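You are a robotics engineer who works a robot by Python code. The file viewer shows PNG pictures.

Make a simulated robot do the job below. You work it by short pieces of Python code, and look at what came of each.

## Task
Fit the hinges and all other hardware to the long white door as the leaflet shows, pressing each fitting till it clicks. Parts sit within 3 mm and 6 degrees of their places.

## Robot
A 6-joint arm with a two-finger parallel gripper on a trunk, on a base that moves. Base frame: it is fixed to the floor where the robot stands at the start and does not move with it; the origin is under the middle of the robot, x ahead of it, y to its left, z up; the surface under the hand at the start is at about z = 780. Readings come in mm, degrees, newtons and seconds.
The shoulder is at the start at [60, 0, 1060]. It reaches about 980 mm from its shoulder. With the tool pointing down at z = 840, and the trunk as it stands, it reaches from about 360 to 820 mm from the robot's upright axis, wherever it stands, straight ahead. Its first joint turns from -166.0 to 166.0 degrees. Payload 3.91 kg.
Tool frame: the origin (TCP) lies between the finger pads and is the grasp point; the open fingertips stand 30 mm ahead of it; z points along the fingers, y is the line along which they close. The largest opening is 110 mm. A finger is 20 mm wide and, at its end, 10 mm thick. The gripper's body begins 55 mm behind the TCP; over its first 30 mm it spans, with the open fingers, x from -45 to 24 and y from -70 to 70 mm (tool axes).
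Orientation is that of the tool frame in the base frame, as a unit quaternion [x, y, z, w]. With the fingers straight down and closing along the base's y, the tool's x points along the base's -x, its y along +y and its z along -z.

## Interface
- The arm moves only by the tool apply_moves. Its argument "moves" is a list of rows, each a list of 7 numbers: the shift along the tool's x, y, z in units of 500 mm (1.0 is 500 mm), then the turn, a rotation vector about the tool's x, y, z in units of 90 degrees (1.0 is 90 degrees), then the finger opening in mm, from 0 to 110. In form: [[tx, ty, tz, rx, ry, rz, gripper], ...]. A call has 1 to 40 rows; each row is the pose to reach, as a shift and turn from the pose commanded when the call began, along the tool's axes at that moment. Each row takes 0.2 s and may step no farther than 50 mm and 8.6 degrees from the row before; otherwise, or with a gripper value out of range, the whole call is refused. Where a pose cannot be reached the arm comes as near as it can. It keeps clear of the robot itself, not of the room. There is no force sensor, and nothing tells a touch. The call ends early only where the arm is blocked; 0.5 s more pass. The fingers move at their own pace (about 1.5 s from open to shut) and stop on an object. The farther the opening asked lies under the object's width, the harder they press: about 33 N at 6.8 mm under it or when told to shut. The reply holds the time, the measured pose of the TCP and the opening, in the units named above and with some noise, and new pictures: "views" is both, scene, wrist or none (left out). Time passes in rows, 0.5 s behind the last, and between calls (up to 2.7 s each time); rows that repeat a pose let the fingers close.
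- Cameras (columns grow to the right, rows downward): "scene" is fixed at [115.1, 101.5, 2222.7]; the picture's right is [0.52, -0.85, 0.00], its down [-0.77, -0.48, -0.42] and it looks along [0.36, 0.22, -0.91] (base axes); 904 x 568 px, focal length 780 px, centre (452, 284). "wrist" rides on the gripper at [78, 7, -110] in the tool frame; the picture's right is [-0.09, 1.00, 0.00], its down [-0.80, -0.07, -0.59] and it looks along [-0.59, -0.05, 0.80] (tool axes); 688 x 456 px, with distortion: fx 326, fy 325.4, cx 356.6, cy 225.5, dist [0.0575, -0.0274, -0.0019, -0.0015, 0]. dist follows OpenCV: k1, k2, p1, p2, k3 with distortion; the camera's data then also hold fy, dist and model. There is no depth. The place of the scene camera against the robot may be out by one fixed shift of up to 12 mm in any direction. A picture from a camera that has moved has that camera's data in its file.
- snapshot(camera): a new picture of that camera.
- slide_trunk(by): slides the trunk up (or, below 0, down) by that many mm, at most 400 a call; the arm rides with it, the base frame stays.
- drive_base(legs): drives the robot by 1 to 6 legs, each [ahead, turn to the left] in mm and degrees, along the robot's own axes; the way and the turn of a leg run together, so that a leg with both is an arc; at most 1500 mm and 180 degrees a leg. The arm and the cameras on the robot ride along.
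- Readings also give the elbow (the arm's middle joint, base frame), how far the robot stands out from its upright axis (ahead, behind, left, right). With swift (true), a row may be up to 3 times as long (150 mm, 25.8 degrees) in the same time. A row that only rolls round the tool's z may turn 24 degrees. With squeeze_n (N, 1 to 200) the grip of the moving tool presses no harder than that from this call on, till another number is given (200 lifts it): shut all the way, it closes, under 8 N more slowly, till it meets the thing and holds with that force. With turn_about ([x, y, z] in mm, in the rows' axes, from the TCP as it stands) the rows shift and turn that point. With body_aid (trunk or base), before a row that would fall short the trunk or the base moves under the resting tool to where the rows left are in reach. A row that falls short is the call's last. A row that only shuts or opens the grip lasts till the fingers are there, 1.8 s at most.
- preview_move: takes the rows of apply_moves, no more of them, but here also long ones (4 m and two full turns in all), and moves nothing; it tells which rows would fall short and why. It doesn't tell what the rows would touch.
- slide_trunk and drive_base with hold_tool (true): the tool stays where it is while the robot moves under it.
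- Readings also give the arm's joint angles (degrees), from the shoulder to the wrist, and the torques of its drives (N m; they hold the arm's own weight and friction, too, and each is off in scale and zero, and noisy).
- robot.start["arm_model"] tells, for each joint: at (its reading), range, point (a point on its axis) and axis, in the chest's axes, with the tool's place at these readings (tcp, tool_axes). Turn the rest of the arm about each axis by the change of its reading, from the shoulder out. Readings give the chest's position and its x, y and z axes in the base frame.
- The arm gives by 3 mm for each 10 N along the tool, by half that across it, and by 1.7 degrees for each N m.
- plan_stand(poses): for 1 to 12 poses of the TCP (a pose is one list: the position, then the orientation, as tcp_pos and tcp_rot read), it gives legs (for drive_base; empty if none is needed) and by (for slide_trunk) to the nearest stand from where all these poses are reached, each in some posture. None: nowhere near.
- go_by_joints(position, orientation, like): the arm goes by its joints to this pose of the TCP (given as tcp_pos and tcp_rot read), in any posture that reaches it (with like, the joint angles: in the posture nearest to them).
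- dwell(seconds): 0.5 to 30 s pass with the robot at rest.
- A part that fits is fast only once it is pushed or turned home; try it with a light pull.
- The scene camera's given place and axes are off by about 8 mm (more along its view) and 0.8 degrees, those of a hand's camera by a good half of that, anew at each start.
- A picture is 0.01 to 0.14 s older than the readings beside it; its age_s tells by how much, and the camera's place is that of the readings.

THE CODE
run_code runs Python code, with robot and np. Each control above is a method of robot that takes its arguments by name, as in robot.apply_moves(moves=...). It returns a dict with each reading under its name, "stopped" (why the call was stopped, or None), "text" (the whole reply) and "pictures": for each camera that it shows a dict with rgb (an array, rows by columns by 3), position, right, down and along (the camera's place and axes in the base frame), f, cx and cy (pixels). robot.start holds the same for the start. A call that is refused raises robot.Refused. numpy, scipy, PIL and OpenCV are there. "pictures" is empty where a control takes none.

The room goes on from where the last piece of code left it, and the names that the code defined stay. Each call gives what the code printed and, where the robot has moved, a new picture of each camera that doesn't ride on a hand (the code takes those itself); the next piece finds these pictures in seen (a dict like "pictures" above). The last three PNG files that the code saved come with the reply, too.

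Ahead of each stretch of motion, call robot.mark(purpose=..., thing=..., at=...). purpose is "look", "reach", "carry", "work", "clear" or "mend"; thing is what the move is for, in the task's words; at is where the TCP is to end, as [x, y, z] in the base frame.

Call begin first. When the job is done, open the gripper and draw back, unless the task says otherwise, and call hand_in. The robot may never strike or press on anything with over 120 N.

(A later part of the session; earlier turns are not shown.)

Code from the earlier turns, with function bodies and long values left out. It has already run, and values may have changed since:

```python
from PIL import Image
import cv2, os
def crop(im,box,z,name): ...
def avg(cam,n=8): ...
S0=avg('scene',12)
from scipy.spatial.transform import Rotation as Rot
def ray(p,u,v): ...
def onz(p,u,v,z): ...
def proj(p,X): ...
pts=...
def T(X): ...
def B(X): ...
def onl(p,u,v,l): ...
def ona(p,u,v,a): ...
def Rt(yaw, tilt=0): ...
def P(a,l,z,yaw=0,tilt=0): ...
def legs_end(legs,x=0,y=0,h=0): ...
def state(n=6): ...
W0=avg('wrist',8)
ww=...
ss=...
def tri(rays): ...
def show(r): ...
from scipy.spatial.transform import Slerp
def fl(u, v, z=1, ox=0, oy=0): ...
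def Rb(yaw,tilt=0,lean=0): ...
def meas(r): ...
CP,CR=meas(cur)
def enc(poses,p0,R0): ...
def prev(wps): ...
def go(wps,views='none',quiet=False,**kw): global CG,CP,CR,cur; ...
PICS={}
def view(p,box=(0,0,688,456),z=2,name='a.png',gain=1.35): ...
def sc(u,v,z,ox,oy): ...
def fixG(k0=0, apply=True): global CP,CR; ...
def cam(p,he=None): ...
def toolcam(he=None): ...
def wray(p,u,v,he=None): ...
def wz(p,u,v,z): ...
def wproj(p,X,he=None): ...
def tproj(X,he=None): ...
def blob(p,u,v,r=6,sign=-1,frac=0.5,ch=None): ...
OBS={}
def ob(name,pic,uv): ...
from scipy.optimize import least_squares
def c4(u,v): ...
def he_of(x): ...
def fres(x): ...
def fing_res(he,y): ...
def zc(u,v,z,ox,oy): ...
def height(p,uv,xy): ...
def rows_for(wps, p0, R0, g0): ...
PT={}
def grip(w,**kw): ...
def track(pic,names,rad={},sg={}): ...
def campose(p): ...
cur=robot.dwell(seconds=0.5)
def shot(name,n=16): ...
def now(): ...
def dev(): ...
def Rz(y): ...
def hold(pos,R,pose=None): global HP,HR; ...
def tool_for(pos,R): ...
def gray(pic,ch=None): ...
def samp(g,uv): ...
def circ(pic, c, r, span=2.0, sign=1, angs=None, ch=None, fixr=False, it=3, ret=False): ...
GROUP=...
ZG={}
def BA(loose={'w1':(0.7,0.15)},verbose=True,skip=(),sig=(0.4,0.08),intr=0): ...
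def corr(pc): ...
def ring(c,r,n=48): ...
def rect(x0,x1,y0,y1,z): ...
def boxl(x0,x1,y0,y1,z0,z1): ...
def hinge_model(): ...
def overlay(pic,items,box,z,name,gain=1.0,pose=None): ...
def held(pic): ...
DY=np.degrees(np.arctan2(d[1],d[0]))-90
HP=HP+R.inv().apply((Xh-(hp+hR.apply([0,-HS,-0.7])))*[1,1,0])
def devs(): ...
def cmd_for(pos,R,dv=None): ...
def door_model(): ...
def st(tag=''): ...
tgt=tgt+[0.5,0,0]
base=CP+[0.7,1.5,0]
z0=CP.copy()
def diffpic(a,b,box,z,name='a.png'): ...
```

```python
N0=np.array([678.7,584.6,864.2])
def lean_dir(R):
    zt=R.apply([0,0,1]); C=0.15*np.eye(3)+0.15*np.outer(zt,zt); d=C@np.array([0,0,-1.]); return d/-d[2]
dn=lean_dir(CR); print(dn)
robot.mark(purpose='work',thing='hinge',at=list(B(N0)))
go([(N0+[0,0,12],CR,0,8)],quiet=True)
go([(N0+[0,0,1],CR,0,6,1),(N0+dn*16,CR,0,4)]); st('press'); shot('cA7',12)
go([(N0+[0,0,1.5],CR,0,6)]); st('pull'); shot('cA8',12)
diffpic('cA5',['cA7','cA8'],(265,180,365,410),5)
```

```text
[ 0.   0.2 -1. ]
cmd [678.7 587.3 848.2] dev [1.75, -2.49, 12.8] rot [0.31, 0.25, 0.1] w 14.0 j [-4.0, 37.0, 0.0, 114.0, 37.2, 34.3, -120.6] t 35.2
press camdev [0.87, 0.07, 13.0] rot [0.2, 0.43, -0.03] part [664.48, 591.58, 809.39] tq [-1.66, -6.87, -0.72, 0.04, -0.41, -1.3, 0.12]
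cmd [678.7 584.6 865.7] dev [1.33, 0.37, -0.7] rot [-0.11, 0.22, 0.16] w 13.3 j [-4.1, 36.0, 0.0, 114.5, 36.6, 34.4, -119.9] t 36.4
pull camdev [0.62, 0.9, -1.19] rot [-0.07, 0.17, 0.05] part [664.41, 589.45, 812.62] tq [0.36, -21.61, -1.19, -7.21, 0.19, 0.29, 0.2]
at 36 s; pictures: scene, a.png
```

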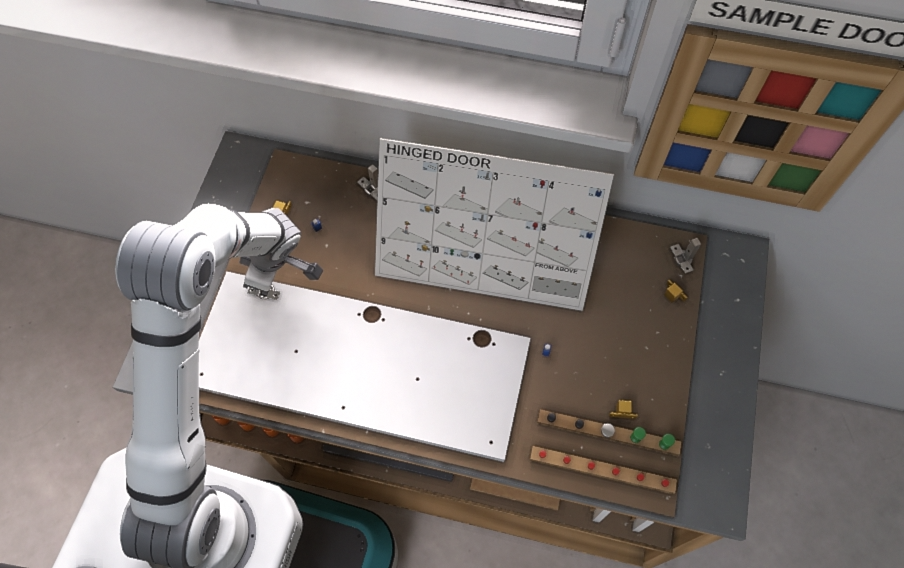

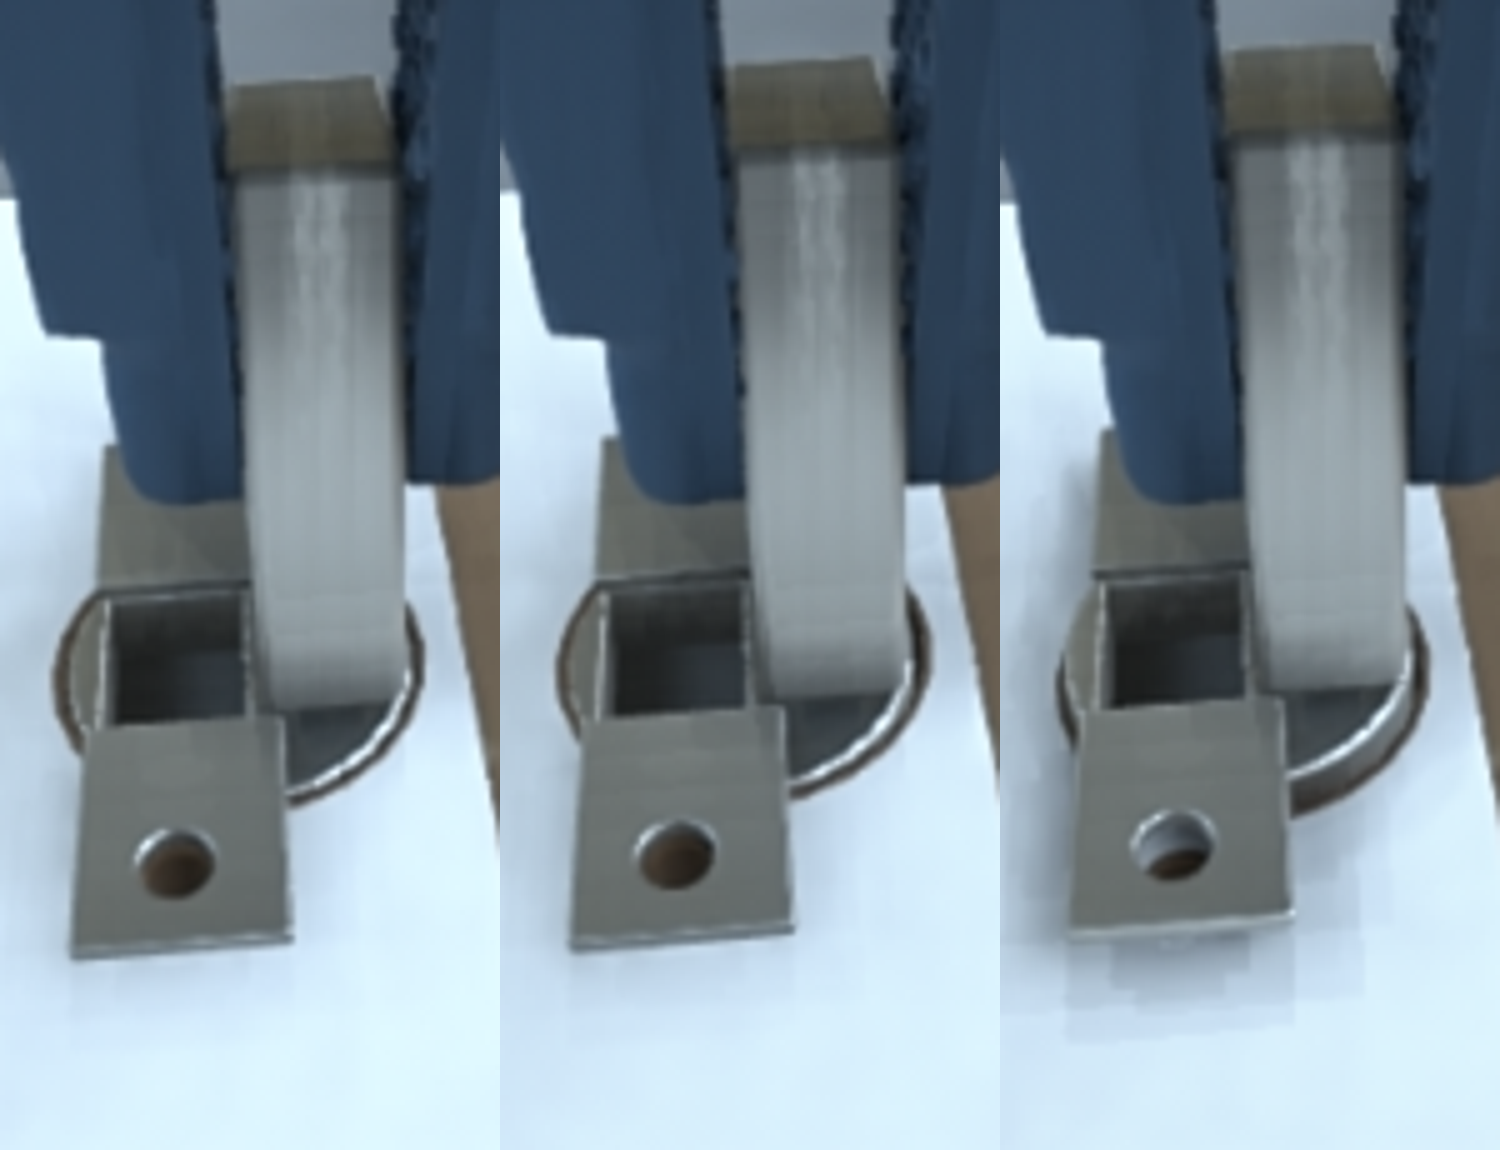

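```python
def shift(a,b,box):
    # sub-pixel shift of a patch from picture a to picture b
    x0,y0,x1,y1=box; ga=gray(a).astype(np.float32); gb=gray(b).astype(np.float32); m=14
    T_=ga[y0:y1,x0:x1]; X0,Y0=max(x0-m,0),max(y0-m,0); S_=gb[Y0:y1+m,X0:x1+m]
    c=cv2.matchTemplate(S_,T_,cv2.TM_CCOEFF_NORMED); _,mx,_,(i,j)=cv2.minMaxLoc(c)
    W_=np.array([[1,0,i],[0,1,j]],np.float32)
    try: _,W_=cv2.findTransformECC(T_,S_,W_,cv2.MOTION_TRANSLATION,(3,60,1e-5),None,1)
    except Exception as e: pass
    return np.array([W_[0,2]+X0-x0,W_[1,2]+Y0-y0])
view('cA5',gain=1.0)
u=wproj('cA5',[669,590,808])[0]; print('px per mm lift',wproj('cA5',[669,590,807])[0]-u)
h3=wz('cA1',*OBS['h3']['cA1'],808.1); print(wproj('cA5',h3), wproj('cA5',[692,680,808]),wproj('cA5',[692,680,807]))
for k in ('cA3','cA4','cA6','cA7','cA8'):
    print(k,'post top',np.round(shift('cA5',k,(312,192,340,218)),2).tolist(),'flange',np.round(shift('cA5',k,(284,322,318,334)),2).tolist(),'door corner',np.round(shift('cA5',k,(150,205,260,240)),2).tolist())
```

```text
px per mm lift [0.1 1.4]
[[ -7.7 260.7]] [[337.3 214.3]] [[337.3 215.5]]
cA3 post top [0.029999999329447746, 0.029999999329447746] flange [0.49000000953674316, 0.07000000029802322] door corner [0.9399999976158142, 1.9199999570846558]
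cA4 post top [0.029999999329447746, -0.019999999552965164] flange [0.3199999928474426, 0.019999999552965164] door corner [1.2200000286102295, 0.07000000029802322]
cA6 post top [-0.0, 0.03999999910593033] flange [0.18000000715255737, -0.009999999776482582] door corner [0.44999998807907104, 1.7799999713897705]
cA7 post top [-0.33000001311302185, -3.940000057220459] flange [-0.25, -1.6799999475479126] door corner [-2.309999942779541, -0.949999988079071]
cA8 post top [-0.23999999463558197, -6.869999885559082] flange [-0.5400000214576721, -3.5999999046325684] door corner [0.2199999988079071, 0.7400000095367432]
at 36 s; pictures: a.png
```

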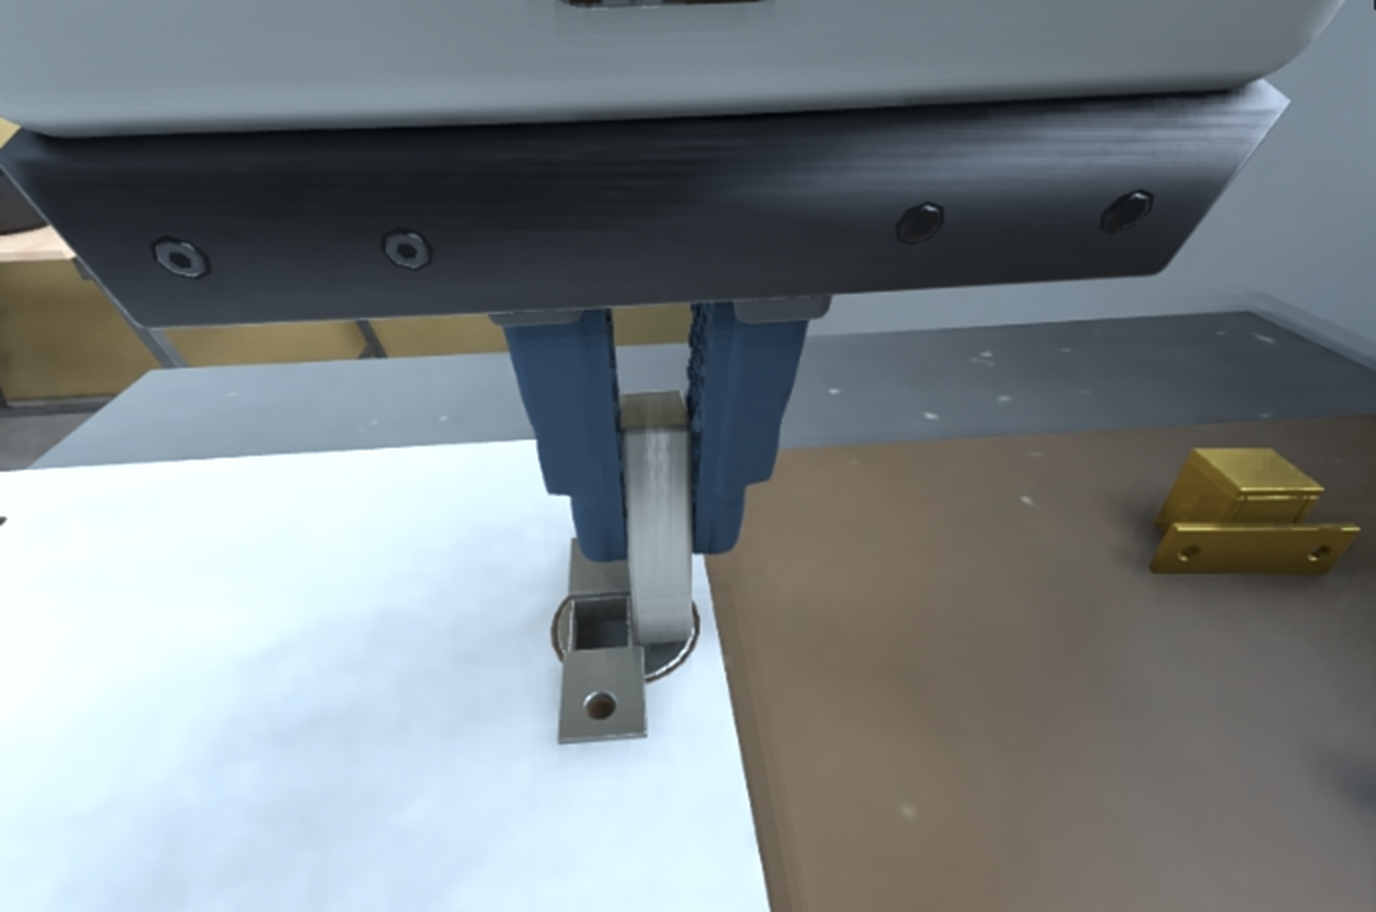

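```python
HP=HP+now()[1].inv().apply([0,0,2.7])
N0=np.array([679.0,584.6,862.3])
go([(N0+[0,0,13],CR,0,8)],quiet=True)
go([(N0+[0,0,1],CR,0,6,1),(N0+dn*8.5,CR,0,3.5)]); st('press'); shot('cA9',12)
go([(N0+[0,0,-0.8],CR,0,4)]); st('ease'); shot('cA10',12)
go([(N0+[0,0,1.0],CR,0,4)]); st('pull'); shot('cA11',12)
for k in ('cA9','cA10','cA11'):
    print(k,'post top',np.round(shift('cA8',k,(312,186,340,212)),2).tolist(),'flange',np.round(shift('cA8',k,(284,319,318,331)),2).tolist(),'gold',np.round(shift('cA9',k,(570,218,680,295)),2).tolist(),'door',np.round(shift('cA9',k,(150,205,260,240)),2).tolist())
diffpic('cA9',['cA10','cA11'],(265,260,365,390),5)
```

```text
cmd [679.  586.  853.8] dev [2.01, -0.87, 7.2] rot [0.31, 0.25, 0.1] w 13.3 j [-4.0, 36.9, 0.0, 114.0, 37.2, 34.3, -120.7] t 39.0
press camdev [0.68, 0.71, 5.19] rot [0.08, 0.29, -0.06] part [664.7, 590.85, 809.85] tq [0.57, -12.0, -0.79, -3.72, -0.27, -0.72, 0.04]
cmd [679.  584.6 861.5] dev [1.21, 2.2, -0.8] rot [-0.04, 0.15, -0.01] w 13.3 j [-4.0, 36.6, 0.0, 114.5, 37.3, 34.0, -120.8] t 39.9
ease camdev [0.03, 0.55, -0.93] rot [-0.04, 0.24, -0.08] part [664.07, 589.16, 811.4] tq [-0.08, -20.3, -0.7, -5.96, -0.05, 0.19, 0.25]
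cmd [679.  584.6 863.3] dev [0.58, 1.25, -1.7] rot [-0.3, 0.09, 0.14] w 13.3 j [-4.2, 36.4, 0.0, 114.3, 36.6, 34.1, -120.0] t 40.5
pull camdev [0.78, 1.67, -2.24] rot [-0.25, 0.28, -0.04] part [664.78, 590.09, 811.89] tq [1.26, -21.47, -0.87, -6.04, 0.24, 0.43, 0.29]
cA9 post top [-0.009999999776482582, 0.05000000074505806] flange [0.05000000074505806, 0.10000000149011612] gold [0.0, 0.0] door [0.0, 0.0]
cA10 post top [0.0, 0.019999999552965164] flange [0.10000000149011612, 0.09000000357627869] gold [-0.47999998927116394, -0.18000000715255737] door [-6.369999885559082, -0.019999999552965164]
cA11 post top [-0.009999999776482582, 0.029999999329447746] flange [0.12999999523162842, 0.09000000357627869] gold [-0.6800000071525574, 2.0799999237060547] door [-3.619999885559082, 0.8799999952316284]
at 41 s; pictures: scene, a.png
```

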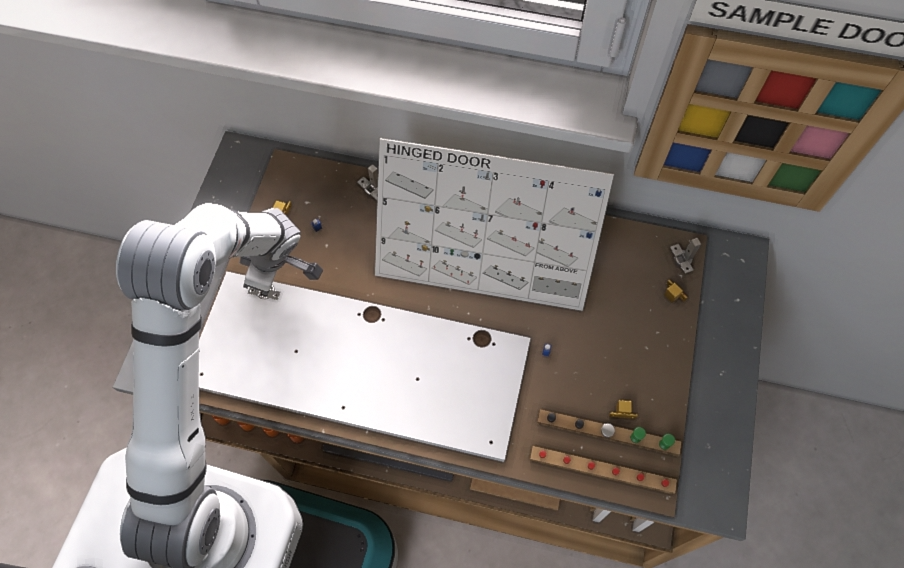

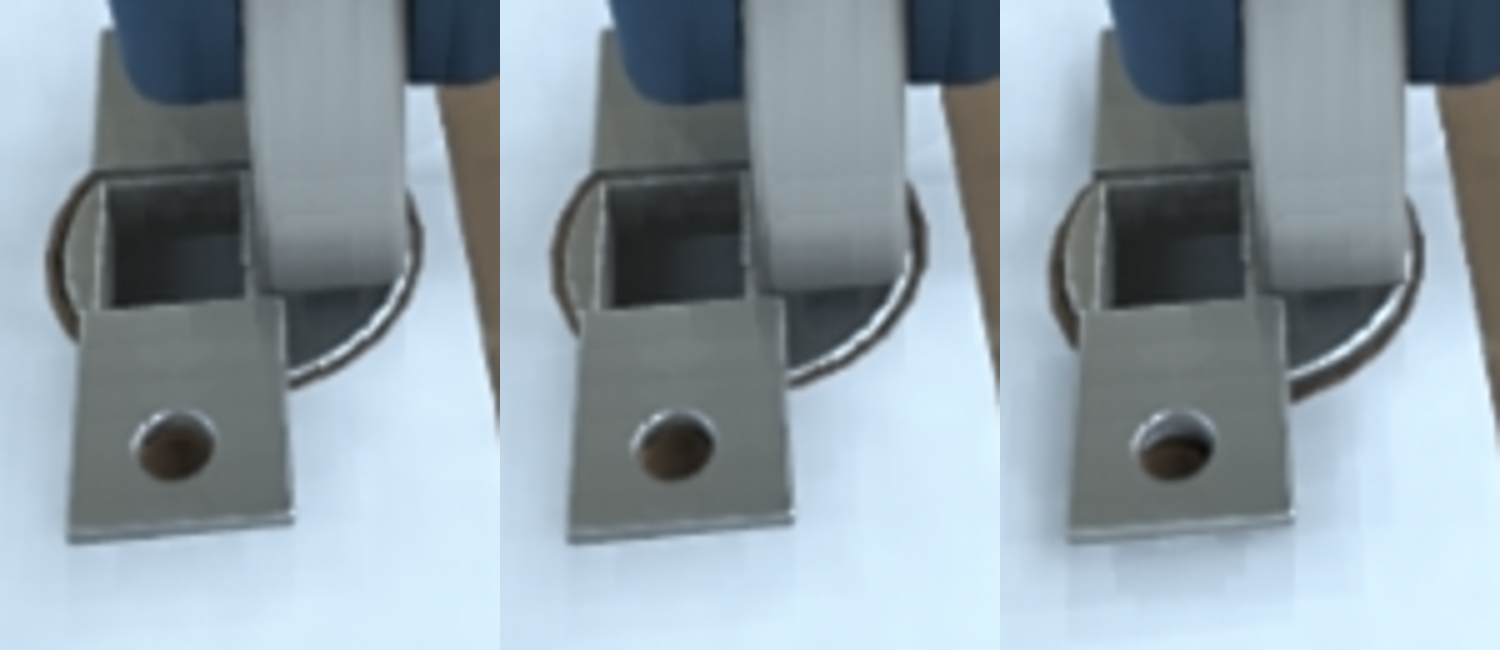

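```python
robot.mark(purpose='carry',thing='hinge',at=list(B([678.8,585.2,860.5])))
go([((678.8,585.2,860.3),CR,0,4)],quiet=True); shot('cA12',12)
robot.mark(purpose='clear',thing='hinge',at=list(B([665,560,915])))
grip(34,quiet=True)
R90=Rb(90)
go([(CP+[0,-12,33],CR,34,20,15),((662,572,912),Rb(90,5),34,20)])
p=shot('cA13',24); view(p,gain=1.0)
for k,q in PICS.items(): print(k,q['cmd'][0],np.round(q['meas'][0]-q['cmd'][0],2).tolist(),np.round((q['meas'][1]*q['cmd'][1].inv()).as_rotvec(degrees=True),2).tolist())
```

```text
cmd [662. 572. 912.] dev [1.48, -0.22, 0.0] rot [-0.07, 0.03, -0.03] w 34.1 j [-8.7, 28.2, 0.0, 116.1, 8.5, 35.5, -90.8] t 43.3
w1 [ 620.8  387.7 1070.2] [-1.33, 0.53, -1.19] [-0.0, -0.0, 0.0]
leaf [ 826.6  162.4 1022.5] [1.61, -0.45, 0.53] [-0.16, 0.14, 0.1]
hA1 [880. 580. 950.] [0.98, 1.07, -2.19] [-0.09, 0.1, -0.13]
hA2 [947.3 562.6 901.6] [-0.49, 1.72, -1.0] [-0.06, 0.14, -0.21]
hA3 [967.1 561.1 856.8] [-0.76, 1.29, -1.98] [-0.11, 0.34, -0.17]
hA4 [967.1 561.1 856.8] [-0.19, 1.78, -1.19] [-0.06, 0.39, -0.12]
hA5 [967.1 561.1 856.8] [-0.19, 1.77, -1.19] [-0.06, 0.39, -0.12]
cA1 [680.5 586.5 922.2] [0.49, 2.91, -1.49] [-0.19, 0.34, 0.02]
cA2 [678.  583.1 878.9] [0.23, 1.42, -1.3] [-0.27, 0.07, -0.06]
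cA3 [678.7 584.6 866.9] [0.15, 2.96, -2.11] [-0.27, 0.11, -0.05]
cA4 [678.7 584.6 857.9] [1.38, 1.72, 4.1] [-0.16, 0.27, -0.11]
cA5 [678.7 584.6 853.9] [1.45, 1.72, 7.99] [-0.16, 0.23, -0.12]
cA6 [678.7 584.6 866.4] [1.47, -0.03, -0.67] [-0.31, 0.08, -0.07]
cA7 [678.7 587.3 848.2] [0.87, 0.07, 13.0] [0.2, 0.43, -0.03]
cA8 [678.7 584.6 865.7] [0.62, 0.9, -1.19] [-0.07, 0.17, 0.05]
cA9 [679.  586.  853.8] [0.68, 0.71, 5.19] [0.08, 0.29, -0.06]
cA10 [679.  584.6 861.5] [0.03, 0.55, -0.93] [-0.04, 0.24, -0.08]
cA11 [679.  584.6 863.3] [0.78, 1.67, -2.24] [-0.25, 0.28, -0.04]
cA12 [678.8 585.2 860.3] [1.79, 1.46, 0.31] [-0.17, 0.17, -0.01]
cA13 [662. 572. 912.] [1.82, -0.2, 0.62] [-0.05, 0.15, -0.24]
at 43 s; pictures: scene, a.png
```

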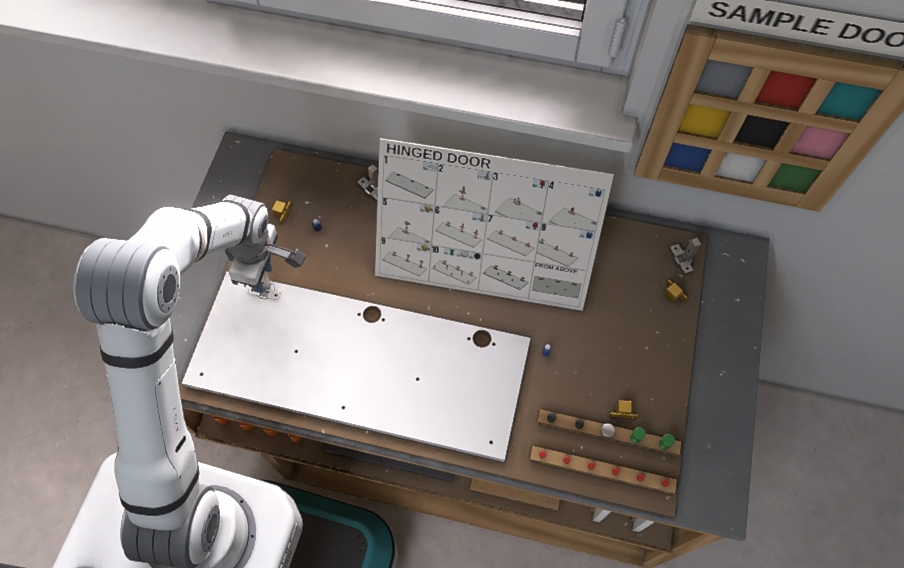

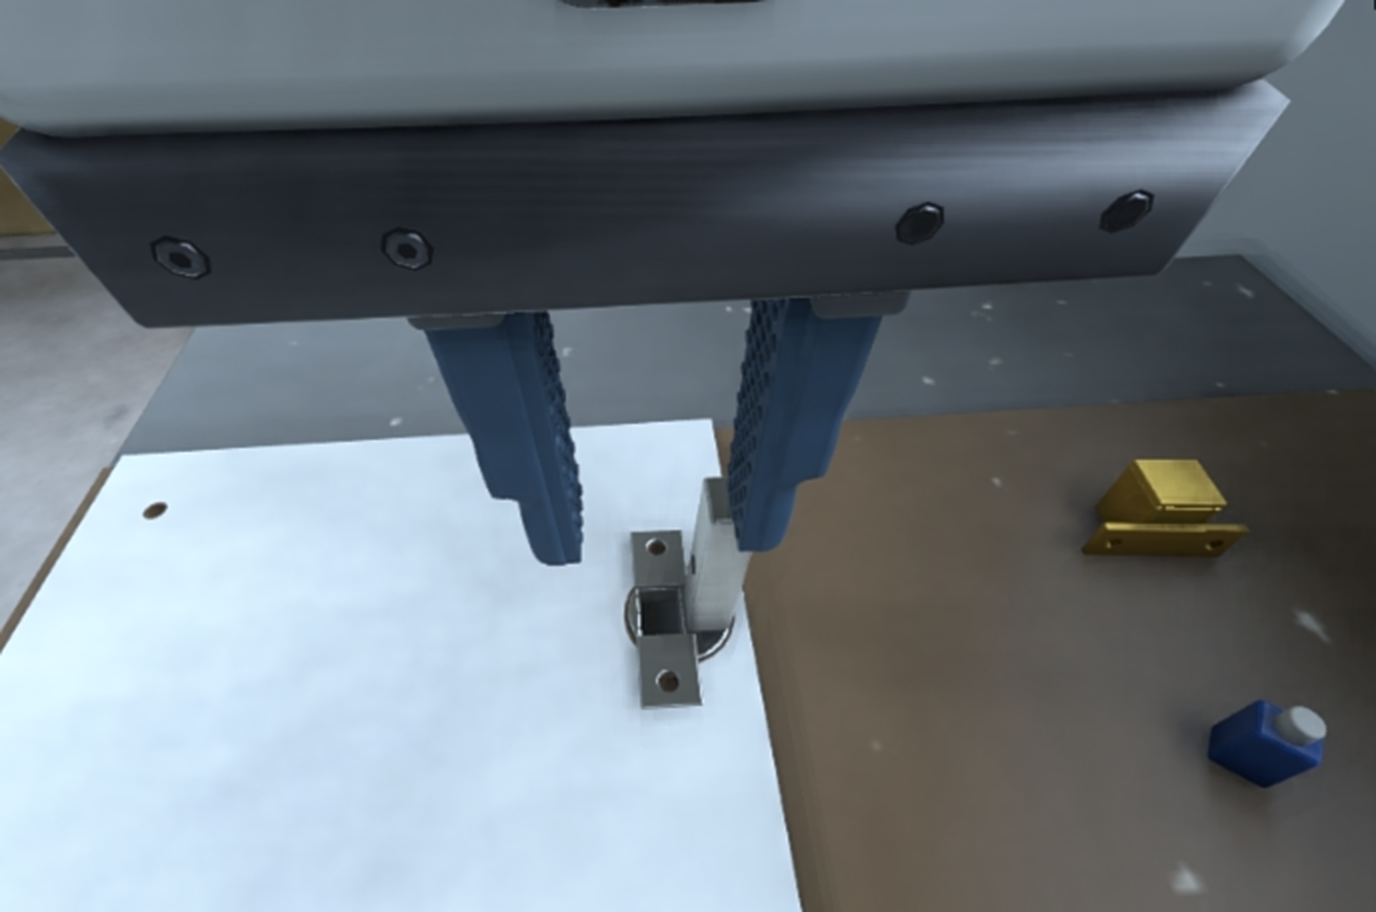

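```python
track('cA13',['sp9','sp10','sp11','sp12','sp13','sp7'],{k:4 for k in PT})
ob('h3','cA13',blob('cA13',77,255,9))
track('cA10',['sp9','sp10','sp11','sp12','sp13'],{k:4 for k in PT})
ob('sp14','cA13',blob('cA13',198,210.5,5,1)); ob('sp14','cA1',blob('cA1',179.5,281.5,5,1)); GROUP['tab'].append('sp14')
ob('sp15','w1',blob('w1',229.5,248.5,6,1)); ob('sp15','cA13',blob('cA13',593,440,10,1)); GROUP['mat'].append('sp15')
ob('sp3','cA13',blob('cA13',655,312,12,1)); del OBS['sp3']['w1']
for k,p in PICS.items(): p['camp']=p.get('camp',p['meas'])
print('camera poses'); BA(sig=(0.8,0.1),loose={'w1':(1,0.15)})
OFF=np.array([0.7,1.0,-1.0]); OFFR=Rot.from_rotvec([-0.15,0.2,-0.08],degrees=True)
for k,p in PICS.items():
    if k!='w1': p['meas']=(p['cmd'][0]+OFF,OFFR*p['cmd'][1])
print('commanded poses'); BA(sig=(0.8,0.1),loose={'w1':(1,0.15)})
for k,p in PICS.items():
    if k!='w1': p['meas']=(p['cmd'][0]+OFF,p['camp'][1])
print('commanded pos, camera rot'); BA(sig=(0.8,0.1),loose={'w1':(1,0.15)})
```

```text
sp9 [ 2.3 -0.5]; sp10 [ 2.5 -0.5]; sp11 [ 2.3 -0.4]; sp12 [1.1 6. ]; sp13 [ 3.  -0.4]; sp7 [ 3.1 -0.7]; 
sp9 [ 1.3 -0.1]; sp10 [1.3 0. ]; sp11 [1.1 0.1]; sp12 [ 0.9 -0. ]; sp13 [2.1 0.1]; 
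camera poses
he [0.94, -1.92, 5.98, -0.05, 0.46, -0.42, -0.57, 0.73, -1.18] sd [0.5, 0.37, 1.19, 0.1, 0.14, 0.11] cost 56.9 115 {'door': np.float64(808.1), 'fl': np.float64(801.8), 'mat': np.float64(788.5), 'tab': np.float64(779.5)} intr [0.0, 0.0, 0.0]
  cA1 [0.36, -0.99, 0.86, -0.02, -0.03, 0.03]
  cA10 [-0.3, -0.01, -0.13, -0.0, -0.02, 0.0]
  cA13 [-0.78, 0.24, -0.89, 0.03, 0.05, 0.07]
  hA1 [-0.46, 0.98, 1.1, 0.02, -0.03, -0.0]
  hA2 [0.51, -0.51, -0.55, -0.07, 0.02, -0.0]
  hA3 [0.24, 0.04, 0.2, 0.0, -0.02, 0.01]
  hA4 [0.09, -0.43, -0.09, 0.01, -0.0, -0.01]
  w1 [0.46, 1.15, -0.55, 0.06, 0.11, -0.21]
commanded poses
he [1.4, -1.63, 6.17, 0.01, 0.37, -0.32, -0.53, 0.86, -0.72] sd [0.5, 0.36, 1.14, 0.1, 0.13, 0.11] cost 55.7 115 {'door': np.float64(807.9), 'fl': np.float64(801.6), 'mat': np.float64(788.3), 'tab': np.float64(779.2)} intr [0.0, 0.0, 0.0]
  cA1 [0.04, 0.5, 0.07, -0.05, 0.03, 0.14]
  cA10 [-0.62, -0.25, -0.3, 0.0, -0.01, 0.01]
  cA13 [0.51, -1.02, 0.48, 0.03, -0.05, -0.03]
  hA1 [0.36, 0.87, 0.51, 0.03, -0.08, -0.01]
  hA2 [0.15, -0.22, -0.09, -0.02, -0.0, -0.07]
  hA3 [-0.43, -0.18, -0.45, -0.01, 0.02, -0.0]
  hA4 [-0.06, -0.11, 0.0, -0.0, 0.02, 0.03]
  w1 [0.05, 0.6, -0.33, 0.08, 0.08, -0.16]
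commanded pos, camera rot
he [1.26, -1.65, 6.05, 0.03, 0.43, -0.36, -0.54, 0.86, -0.77] sd [0.49, 0.36, 1.14, 0.1, 0.13, 0.11] cost 53.9 115 {'door': np.float64(807.6), 'fl': np.float64(801.6), 'mat': np.float64(788.2), 'tab': np.float64(779.1)} intr [0.0, 0.0, 0.0]
  cA1 [0.27, 0.63, 0.24, -0.01, -0.04, 0.05]
  cA10 [-0.55, -0.28, -0.42, -0.01, -0.01, 0.01]
  cA13 [0.24, -0.99, 0.48, 0.0, -0.0, 0.05]
  hA1 [0.2, 0.83, 0.48, 0.02, -0.05, -0.0]
  hA2 [0.07, -0.25, -0.13, -0.06, 0.03, -0.01]
  hA3 [-0.39, -0.18, -0.48, 0.01, -0.01, -0.0]
  hA4 [0.03, -0.17, -0.0, 0.01, -0.0, -0.01]
  w1 [0.14, 0.62, -0.24, 0.11, 0.07, -0.21]
at 43 s; pictures: none, as the robot has not moved
```

```python
del OBS['sp12']['cA13']
def fuse(cmd,camp,tcp=None):
    t=0.6*(cmd[0]+OFF)+0.4*(camp[0] if tcp is None else (camp[0]+tcp)/2)
    Ra=OFFR*cmd[1]; return t, Rot.from_rotvec((camp[1]*Ra.inv()).as_rotvec()*0.6)*Ra
for k,p in PICS.items():
    if k!='w1': p['meas']=fuse(p['cmd'],p['camp'])
def shot(name,n=16):
    p=avg('wrist',n); p['cmd']=(CP.copy(),CR); p['camp']=campose(p); p['tcp']=meas(cur)[0]; p['meas']=fuse(p['cmd'],p['camp'],p['tcp']); p['w']=cur['gripper_width']; p['tq']=np.array(cur['joint torques']); PICS[name]=p
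    p['flip']=np.ascontiguousarray(p['rgb'][::-1,::-1]); return p
BA(sig=(0.5,0.08),loose={'w1':(1,0.15)})
q=corr('w1'); DW={k:wz(q,*OBS[k]['w1'],ZG['door']) for k in ('c1','c1L','c1R','c2','c2L','c2R','c3','c3L','c3R','h2')}; DW['h3']=PT['h3']
SP={'flip':S0['rgb']}
so={k:blob(SP,*pts[j][:2],r) for k,j,r in (('c1','cup1',13),('c2','cup2',13),('c3','cup3',13),('h1','h1',4),('h2','h2',4),('h3','h3',4),('h4','h4',4),('h5','h5',4))}
corrs=[(DW[k],so[k]) for k in ('c1','c2','c3','h2','h3')]+[(PT['B_l'],blob(SP,*sc(860,372,8,255,135),3)),(PT['sp3'],blob(SP,*sc(418,541,8,255,135),4,1))]
def scam(x):
    R=Rot.from_rotvec(x[3:],degrees=True)
    return dict(position=T(S0['position'])+x[:3],right=R.apply(T(S0['right'])),down=R.apply(T(S0['down'])),along=R.apply(T(S0['along'])),f=S0['f'],cx=S0['cx']-.5,cy=S0['cy']-.5)
s=least_squares(lambda x:np.concatenate([(proj(scam(x),X)[0]-uv)/0.25 for X,uv in corrs]+[x[:3]/10,x[3:]/0.8]),np.zeros(6))
print(np.round(s.x,2).tolist(),np.round(s.fun[:-6]*.25,2).tolist()); SC=scam(s.x)
def sz(u,v,z): return onz(SC,u,v,z)
for k in so: print(k,sz(*so[k],808))
W0['flip']=np.ascontiguousarray(W0['rgb'][::-1,::-1]); W0['meas']=campose(W0); PICS['w0']=W0
for k,(u,v) in ww.items():
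    if k in ss:
        X,e=tri([wray('w0',687-(u/2-.25),455-(v/2-.25)),ray(SC,*ss[k])]); print(k,X,e,sz(*ss[k],820))
view('w0',(30,250,340,456),4,'a.png',1.2)
```

```text
he [1.19, -1.79, 6.1, -0.02, 0.42, -0.38, -0.55, 0.82, -0.85] sd [0.47, 0.33, 1.0, 0.09, 0.12, 0.1] cost 15.4 113 {'door': np.float64(807.9), 'fl': np.float64(801.7), 'mat': np.float64(788.5), 'tab': np.float64(779.4)} intr [0.0, 0.0, 0.0]
  cA1 [0.25, 0.02, 0.37, -0.0, -0.02, 0.06]
  cA10 [-0.27, 0.03, -0.17, 0.01, 0.01, 0.0]
  cA13 [-0.06, -0.3, -0.09, -0.02, -0.02, 0.01]
  hA1 [0.05, 0.81, 0.63, 0.03, -0.05, 0.01]
  hA2 [0.21, -0.33, -0.31, -0.04, 0.0, -0.02]
  hA3 [-0.22, -0.06, -0.18, -0.0, 0.0, 0.0]
  hA4 [-0.06, -0.21, -0.03, 0.0, 0.0, 0.01]
  w1 [0.41, 0.85, -0.46, 0.09, 0.1, -0.21]
[-9.51, 9.46, -12.24, 0.54, -0.28, 0.02] [0.15, 0.13, 0.09, 0.11, -0.18, 0.04, -0.05, -0.11, -0.06, 0.07, 0.01, -0.13, 0.04, -0.1]
c1 [670.2 589.3 808. ]
c2 [669.7 369.7 808. ]
c3 [669.2 149.9 808. ]
h1 [562.6 489.8 808. ]
h2 [562.  250.1 808. ]
h3 [477.9 649.7 808. ]
h4 [477.2 370.2 808. ]
h5 [476.7  90.6 808. ]
red6 [ 478.5 -227.1  806.4] [2.4, 2.4] [ 472.9 -223.   820. ]
red1 [479.4  -5.6 803.9] [2.29, 2.29] [473.1  -4.4 820. ]
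blk1 [549.1  -9.3 806.4] [2.08, 2.08] [543.   -7.8 820. ]
white [ 548.7 -113.7  809.2] [2.17, 2.17] [ 543.5 -111.2  820. ]
grn2 [ 546.  -217.6  839.4] [2.25, 2.25] [ 550.4 -219.8  820. ]
bluetop [680.4  22.8 814.5] [1.91, 1.91] [676.6  24.1 820. ]
doorFR [693.9  58.1 805.3] [1.67, 1.67] [686.5  59.1 820. ]
at 43 s; pictures: a.png
```

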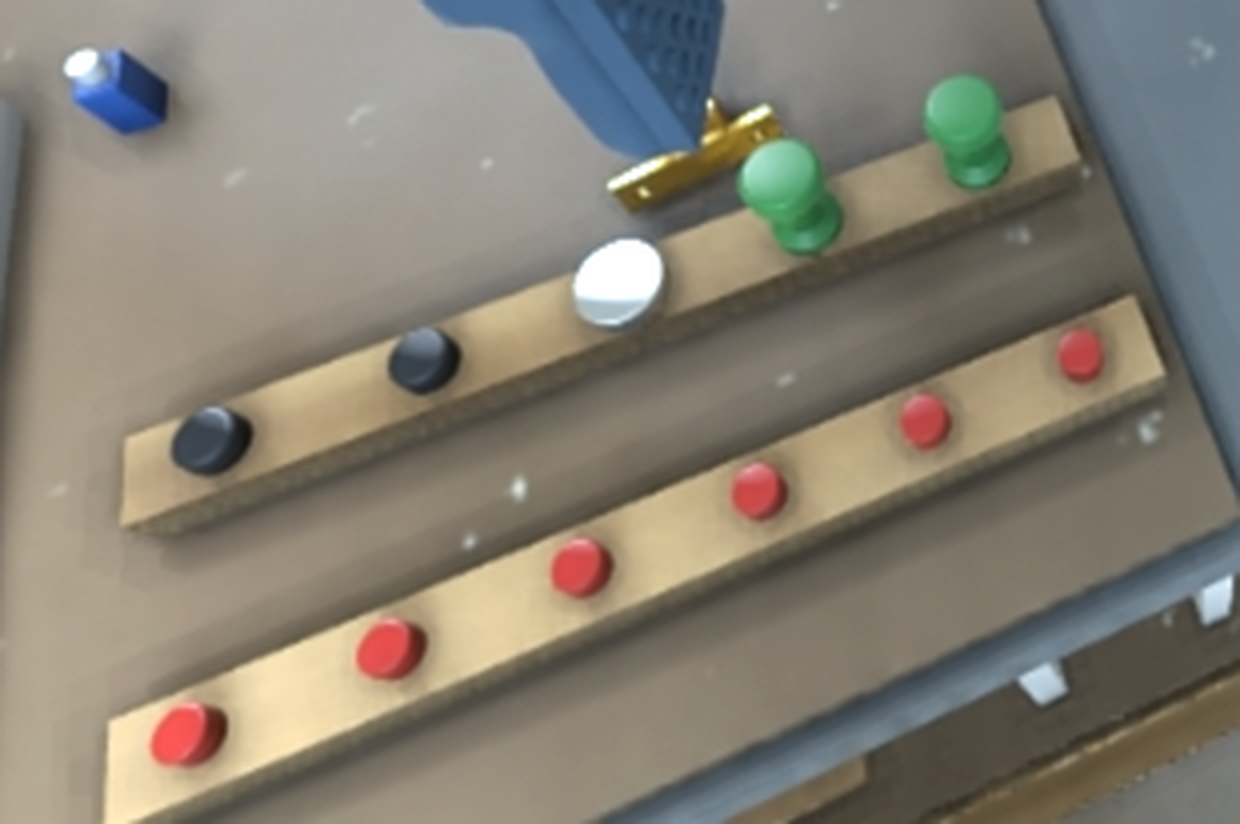

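```python
import inspect
src='''
def ease(tot,last):
    if tot<=1: return np.array([.7,.3]) if last>3 else np.array([1.])
    k=int(np.ceil(max(tot-1.45,0))); return np.array([.5]+[1]*k+[.6,.27,.08])
'''
exec(src)
def rows_for(wps,p0,R0,g0):
    Ps=[np.array(p0,float)]+[np.array(w[0],float) for w in wps]; Rs=[R0]+[w[1] for w in wps]
    n=len(wps); ln=[np.linalg.norm(Ps[i+1]-Ps[i]) for i in range(n)]
    def at(i,t): return Ps[i]+(Ps[i+1]-Ps[i])*t, Rs[i]*Rot.from_rotvec((Rs[i].inv()*Rs[i+1]).as_rotvec()*t)
    bl=[0]+[min(wps[i][4] if len(wps[i])>4 else 35,0.45*ln[i],0.45*ln[i+1]) for i in range(n-1)]+[0]
    fine=[]
    for i in range(n):
        t0=bl[i]/ln[i] if ln[i]>1e-6 else 0; t1=1-(bl[i+1]/ln[i] if ln[i]>1e-6 else 0)
        for t in np.linspace(t0,t1,40): fine.append(at(i,t)+(wps[i][2],wps[i][3]))
        if i<n-1 and bl[i+1]>0:
            t2=bl[i+1]/ln[i+1]
            for s in np.linspace(0,1,22)[1:-1]:
                (pa,Ra),(pb,Rb_)=at(i,t1+(1-t1)*s),at(i+1,t2*s)
                fine.append((pa+(pb-pa)*s,Ra*Rot.from_rotvec((Ra.inv()*Rb_).as_rotvec()*s),wps[i][2] if s<.5 else wps[i+1][2],wps[i][3]+(wps[i+1][3]-wps[i][3])*s))
    c=[0]
    for f0,f1 in zip(fine,fine[1:]):
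        dr=(f0[1].inv()*f1[1]).magnitude()
        c.append(c[-1]+max(np.linalg.norm(f1[0]-f0[0])/min(f1[3],48),np.degrees(dr)/8.2,1e-7))
    c=np.array(c); tot=c[-1]
    if tot<0.01: return [(Ps[-1],Rs[-1],wps[-1][2])]
    st_=ease(tot,sum(ln)); ts=np.cumsum(st_)/st_.sum()*tot
    sl=Slerp(c,Rot.concatenate([f[1] for f in fine])); PP=np.array([f[0] for f in fine])
    out=[]
    for t in ts:
        t=min(t,tot); j=min(np.searchsorted(c,t),len(c)-1)
        out.append((np.array([np.interp(t,c,PP[:,k]) for k in range(3)]),sl(t),fine[j][2]))
    out[-1]=(Ps[-1],Rs[-1],wps[-1][2])
    return out
def C(pos,R): return np.array(pos,float)-OFF,OFFR.inv()*R     # command for a wanted true pose
def W(pos,R,g,sp,bl=35): return C(pos,R)+(g,sp,bl)
wps=[W((490,40,905),R90,30,48),W((476,-5,880),R90,30,25)]
prev(wps)
robot.mark(purpose='reach',thing='red pin',at=list(B([476,-5,835])))
go(wps)
p=shot('p1a',24); view(p,gain=1.0)
```

```text
17 every row is in reach
cmd [475.3  -6.  881. ] dev [1.85, 0.49, -0.1] rot [-0.08, 0.11, 0.11] w 30.4 j [58.8, 42.6, 0.0, 94.1, 0.2, 43.4, -151.7] t 47.0
at 47 s; pictures: scene, a.png
```

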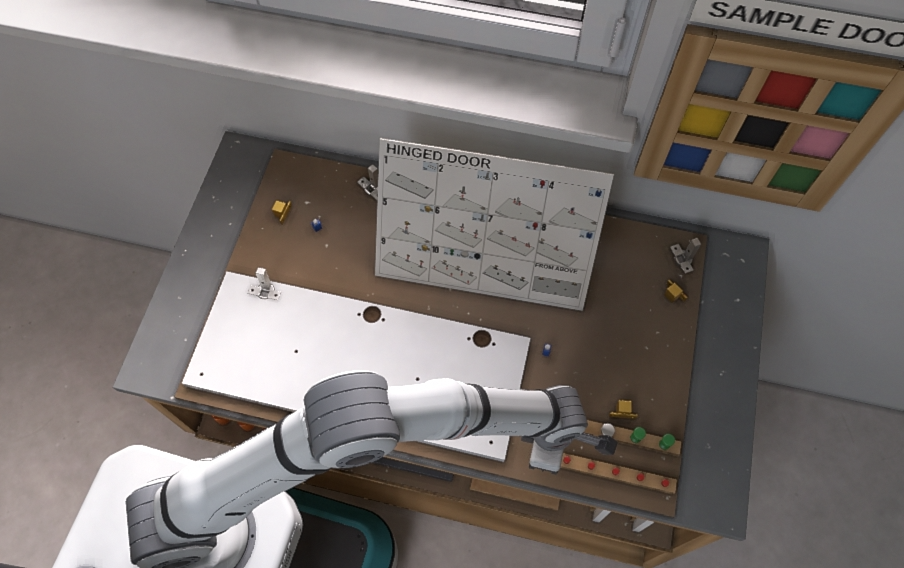

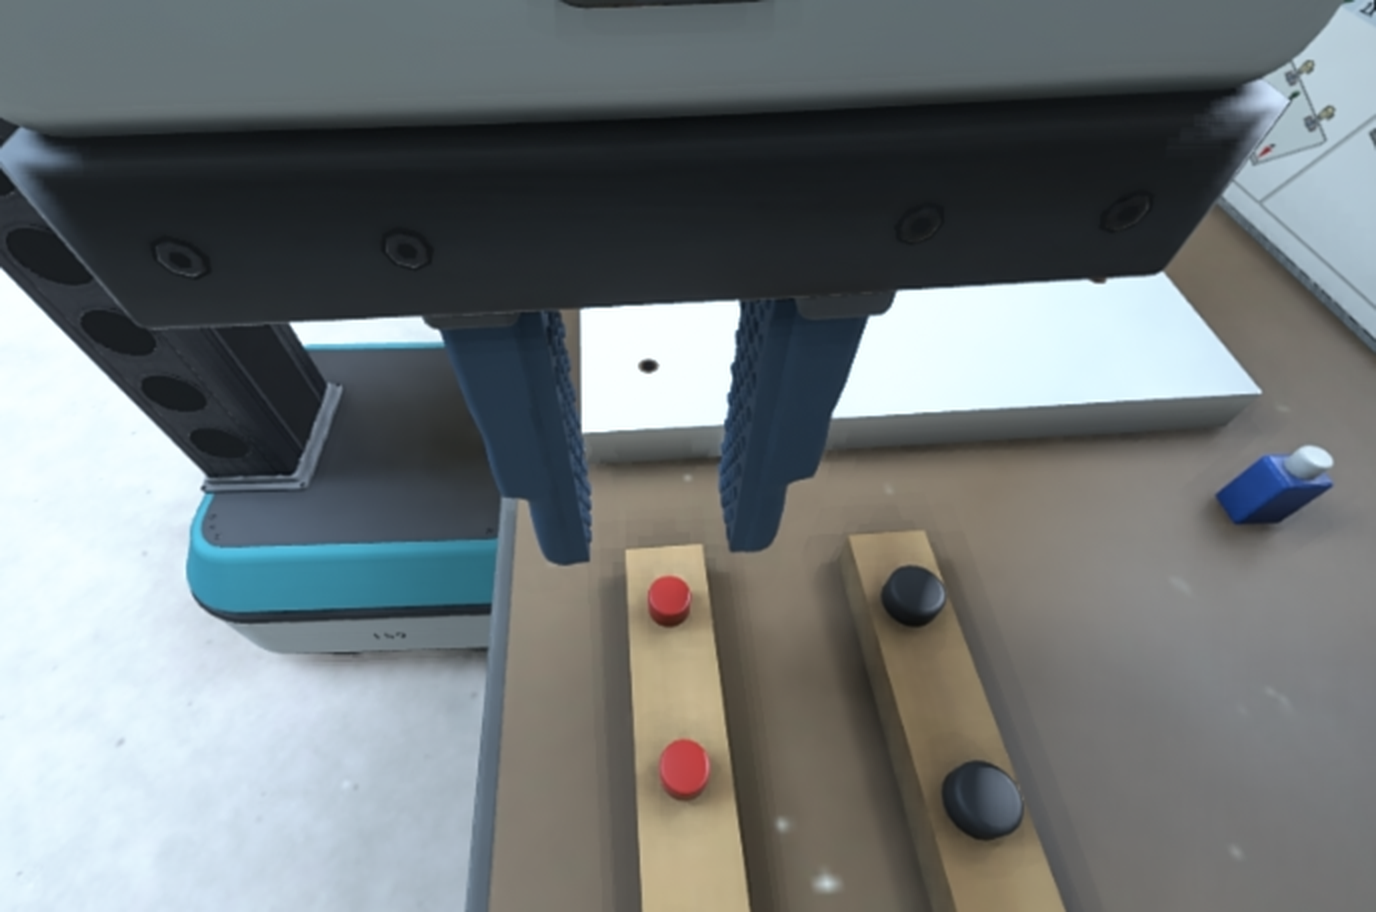

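```python
def w0c(u,v): return zc(u,v,4,30,250)
for k,(a_,b_,r) in {'sp16':((391.3,412),w0c(470,541),6),'sp17':((412.7,441.5),w0c(518,487),9),'sp18':((444,244.5),w0c(57,489),4),'sp19':((590,292),w0c(234,178),7),'sp20':((618,426),w0c(487,163),5)}.items():
    ob(k,'p1a',blob('p1a',*a_,r,1)); ob(k,'w0',blob('w0',*b_,4,1)); GROUP['mat'].append(k)
c,r,e=circ('p1a',wz('p1a',324,182.7,808),3.7,1.5); print(c,r); ob('h5','p1a',wproj('p1a',c)[0])
LOOSE={'w1':(1,0.15),'w0':(3,0.2)}
BA(sig=(0.5,0.08),loose=LOOSE)
view('p1a',(300,260,380,410),8,'a.png',1.0); view('p1a',(410,255,530,430),7,'b.png',1.0)
```

```text
[479.7  87.3 808. ] 3.504043069321144
he [1.19, -1.83, 6.09, -0.03, 0.43, -0.39, -0.55, 0.83, -0.81] sd [0.44, 0.31, 0.99, 0.09, 0.11, 0.09] cost 15.8 123 {'door': np.float64(807.9), 'fl': np.float64(801.7), 'mat': np.float64(788.5), 'tab': np.float64(779.4)} intr [0.0, 0.0, 0.0]
  cA1 [0.25, 0.03, 0.37, -0.0, -0.02, 0.06]
  cA10 [-0.27, 0.03, -0.17, 0.01, 0.01, 0.0]
  cA13 [-0.07, -0.31, -0.08, -0.01, -0.02, 0.01]
  hA1 [0.05, 0.79, 0.64, 0.03, -0.05, 0.01]
  hA2 [0.21, -0.33, -0.33, -0.05, 0.0, -0.02]
  hA3 [-0.23, -0.06, -0.2, -0.0, 0.0, 0.0]
  hA4 [-0.06, -0.2, -0.04, 0.0, 0.0, 0.0]
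  p1a [0.01, -0.03, 0.01, -0.01, -0.0, 0.0]
  w0 [-0.51, 1.13, 0.03, 0.06, -0.0, 0.01]
  w1 [0.46, 0.82, -0.44, 0.08, 0.09, -0.21]
at 47 s; pictures: a.png, b.png
```

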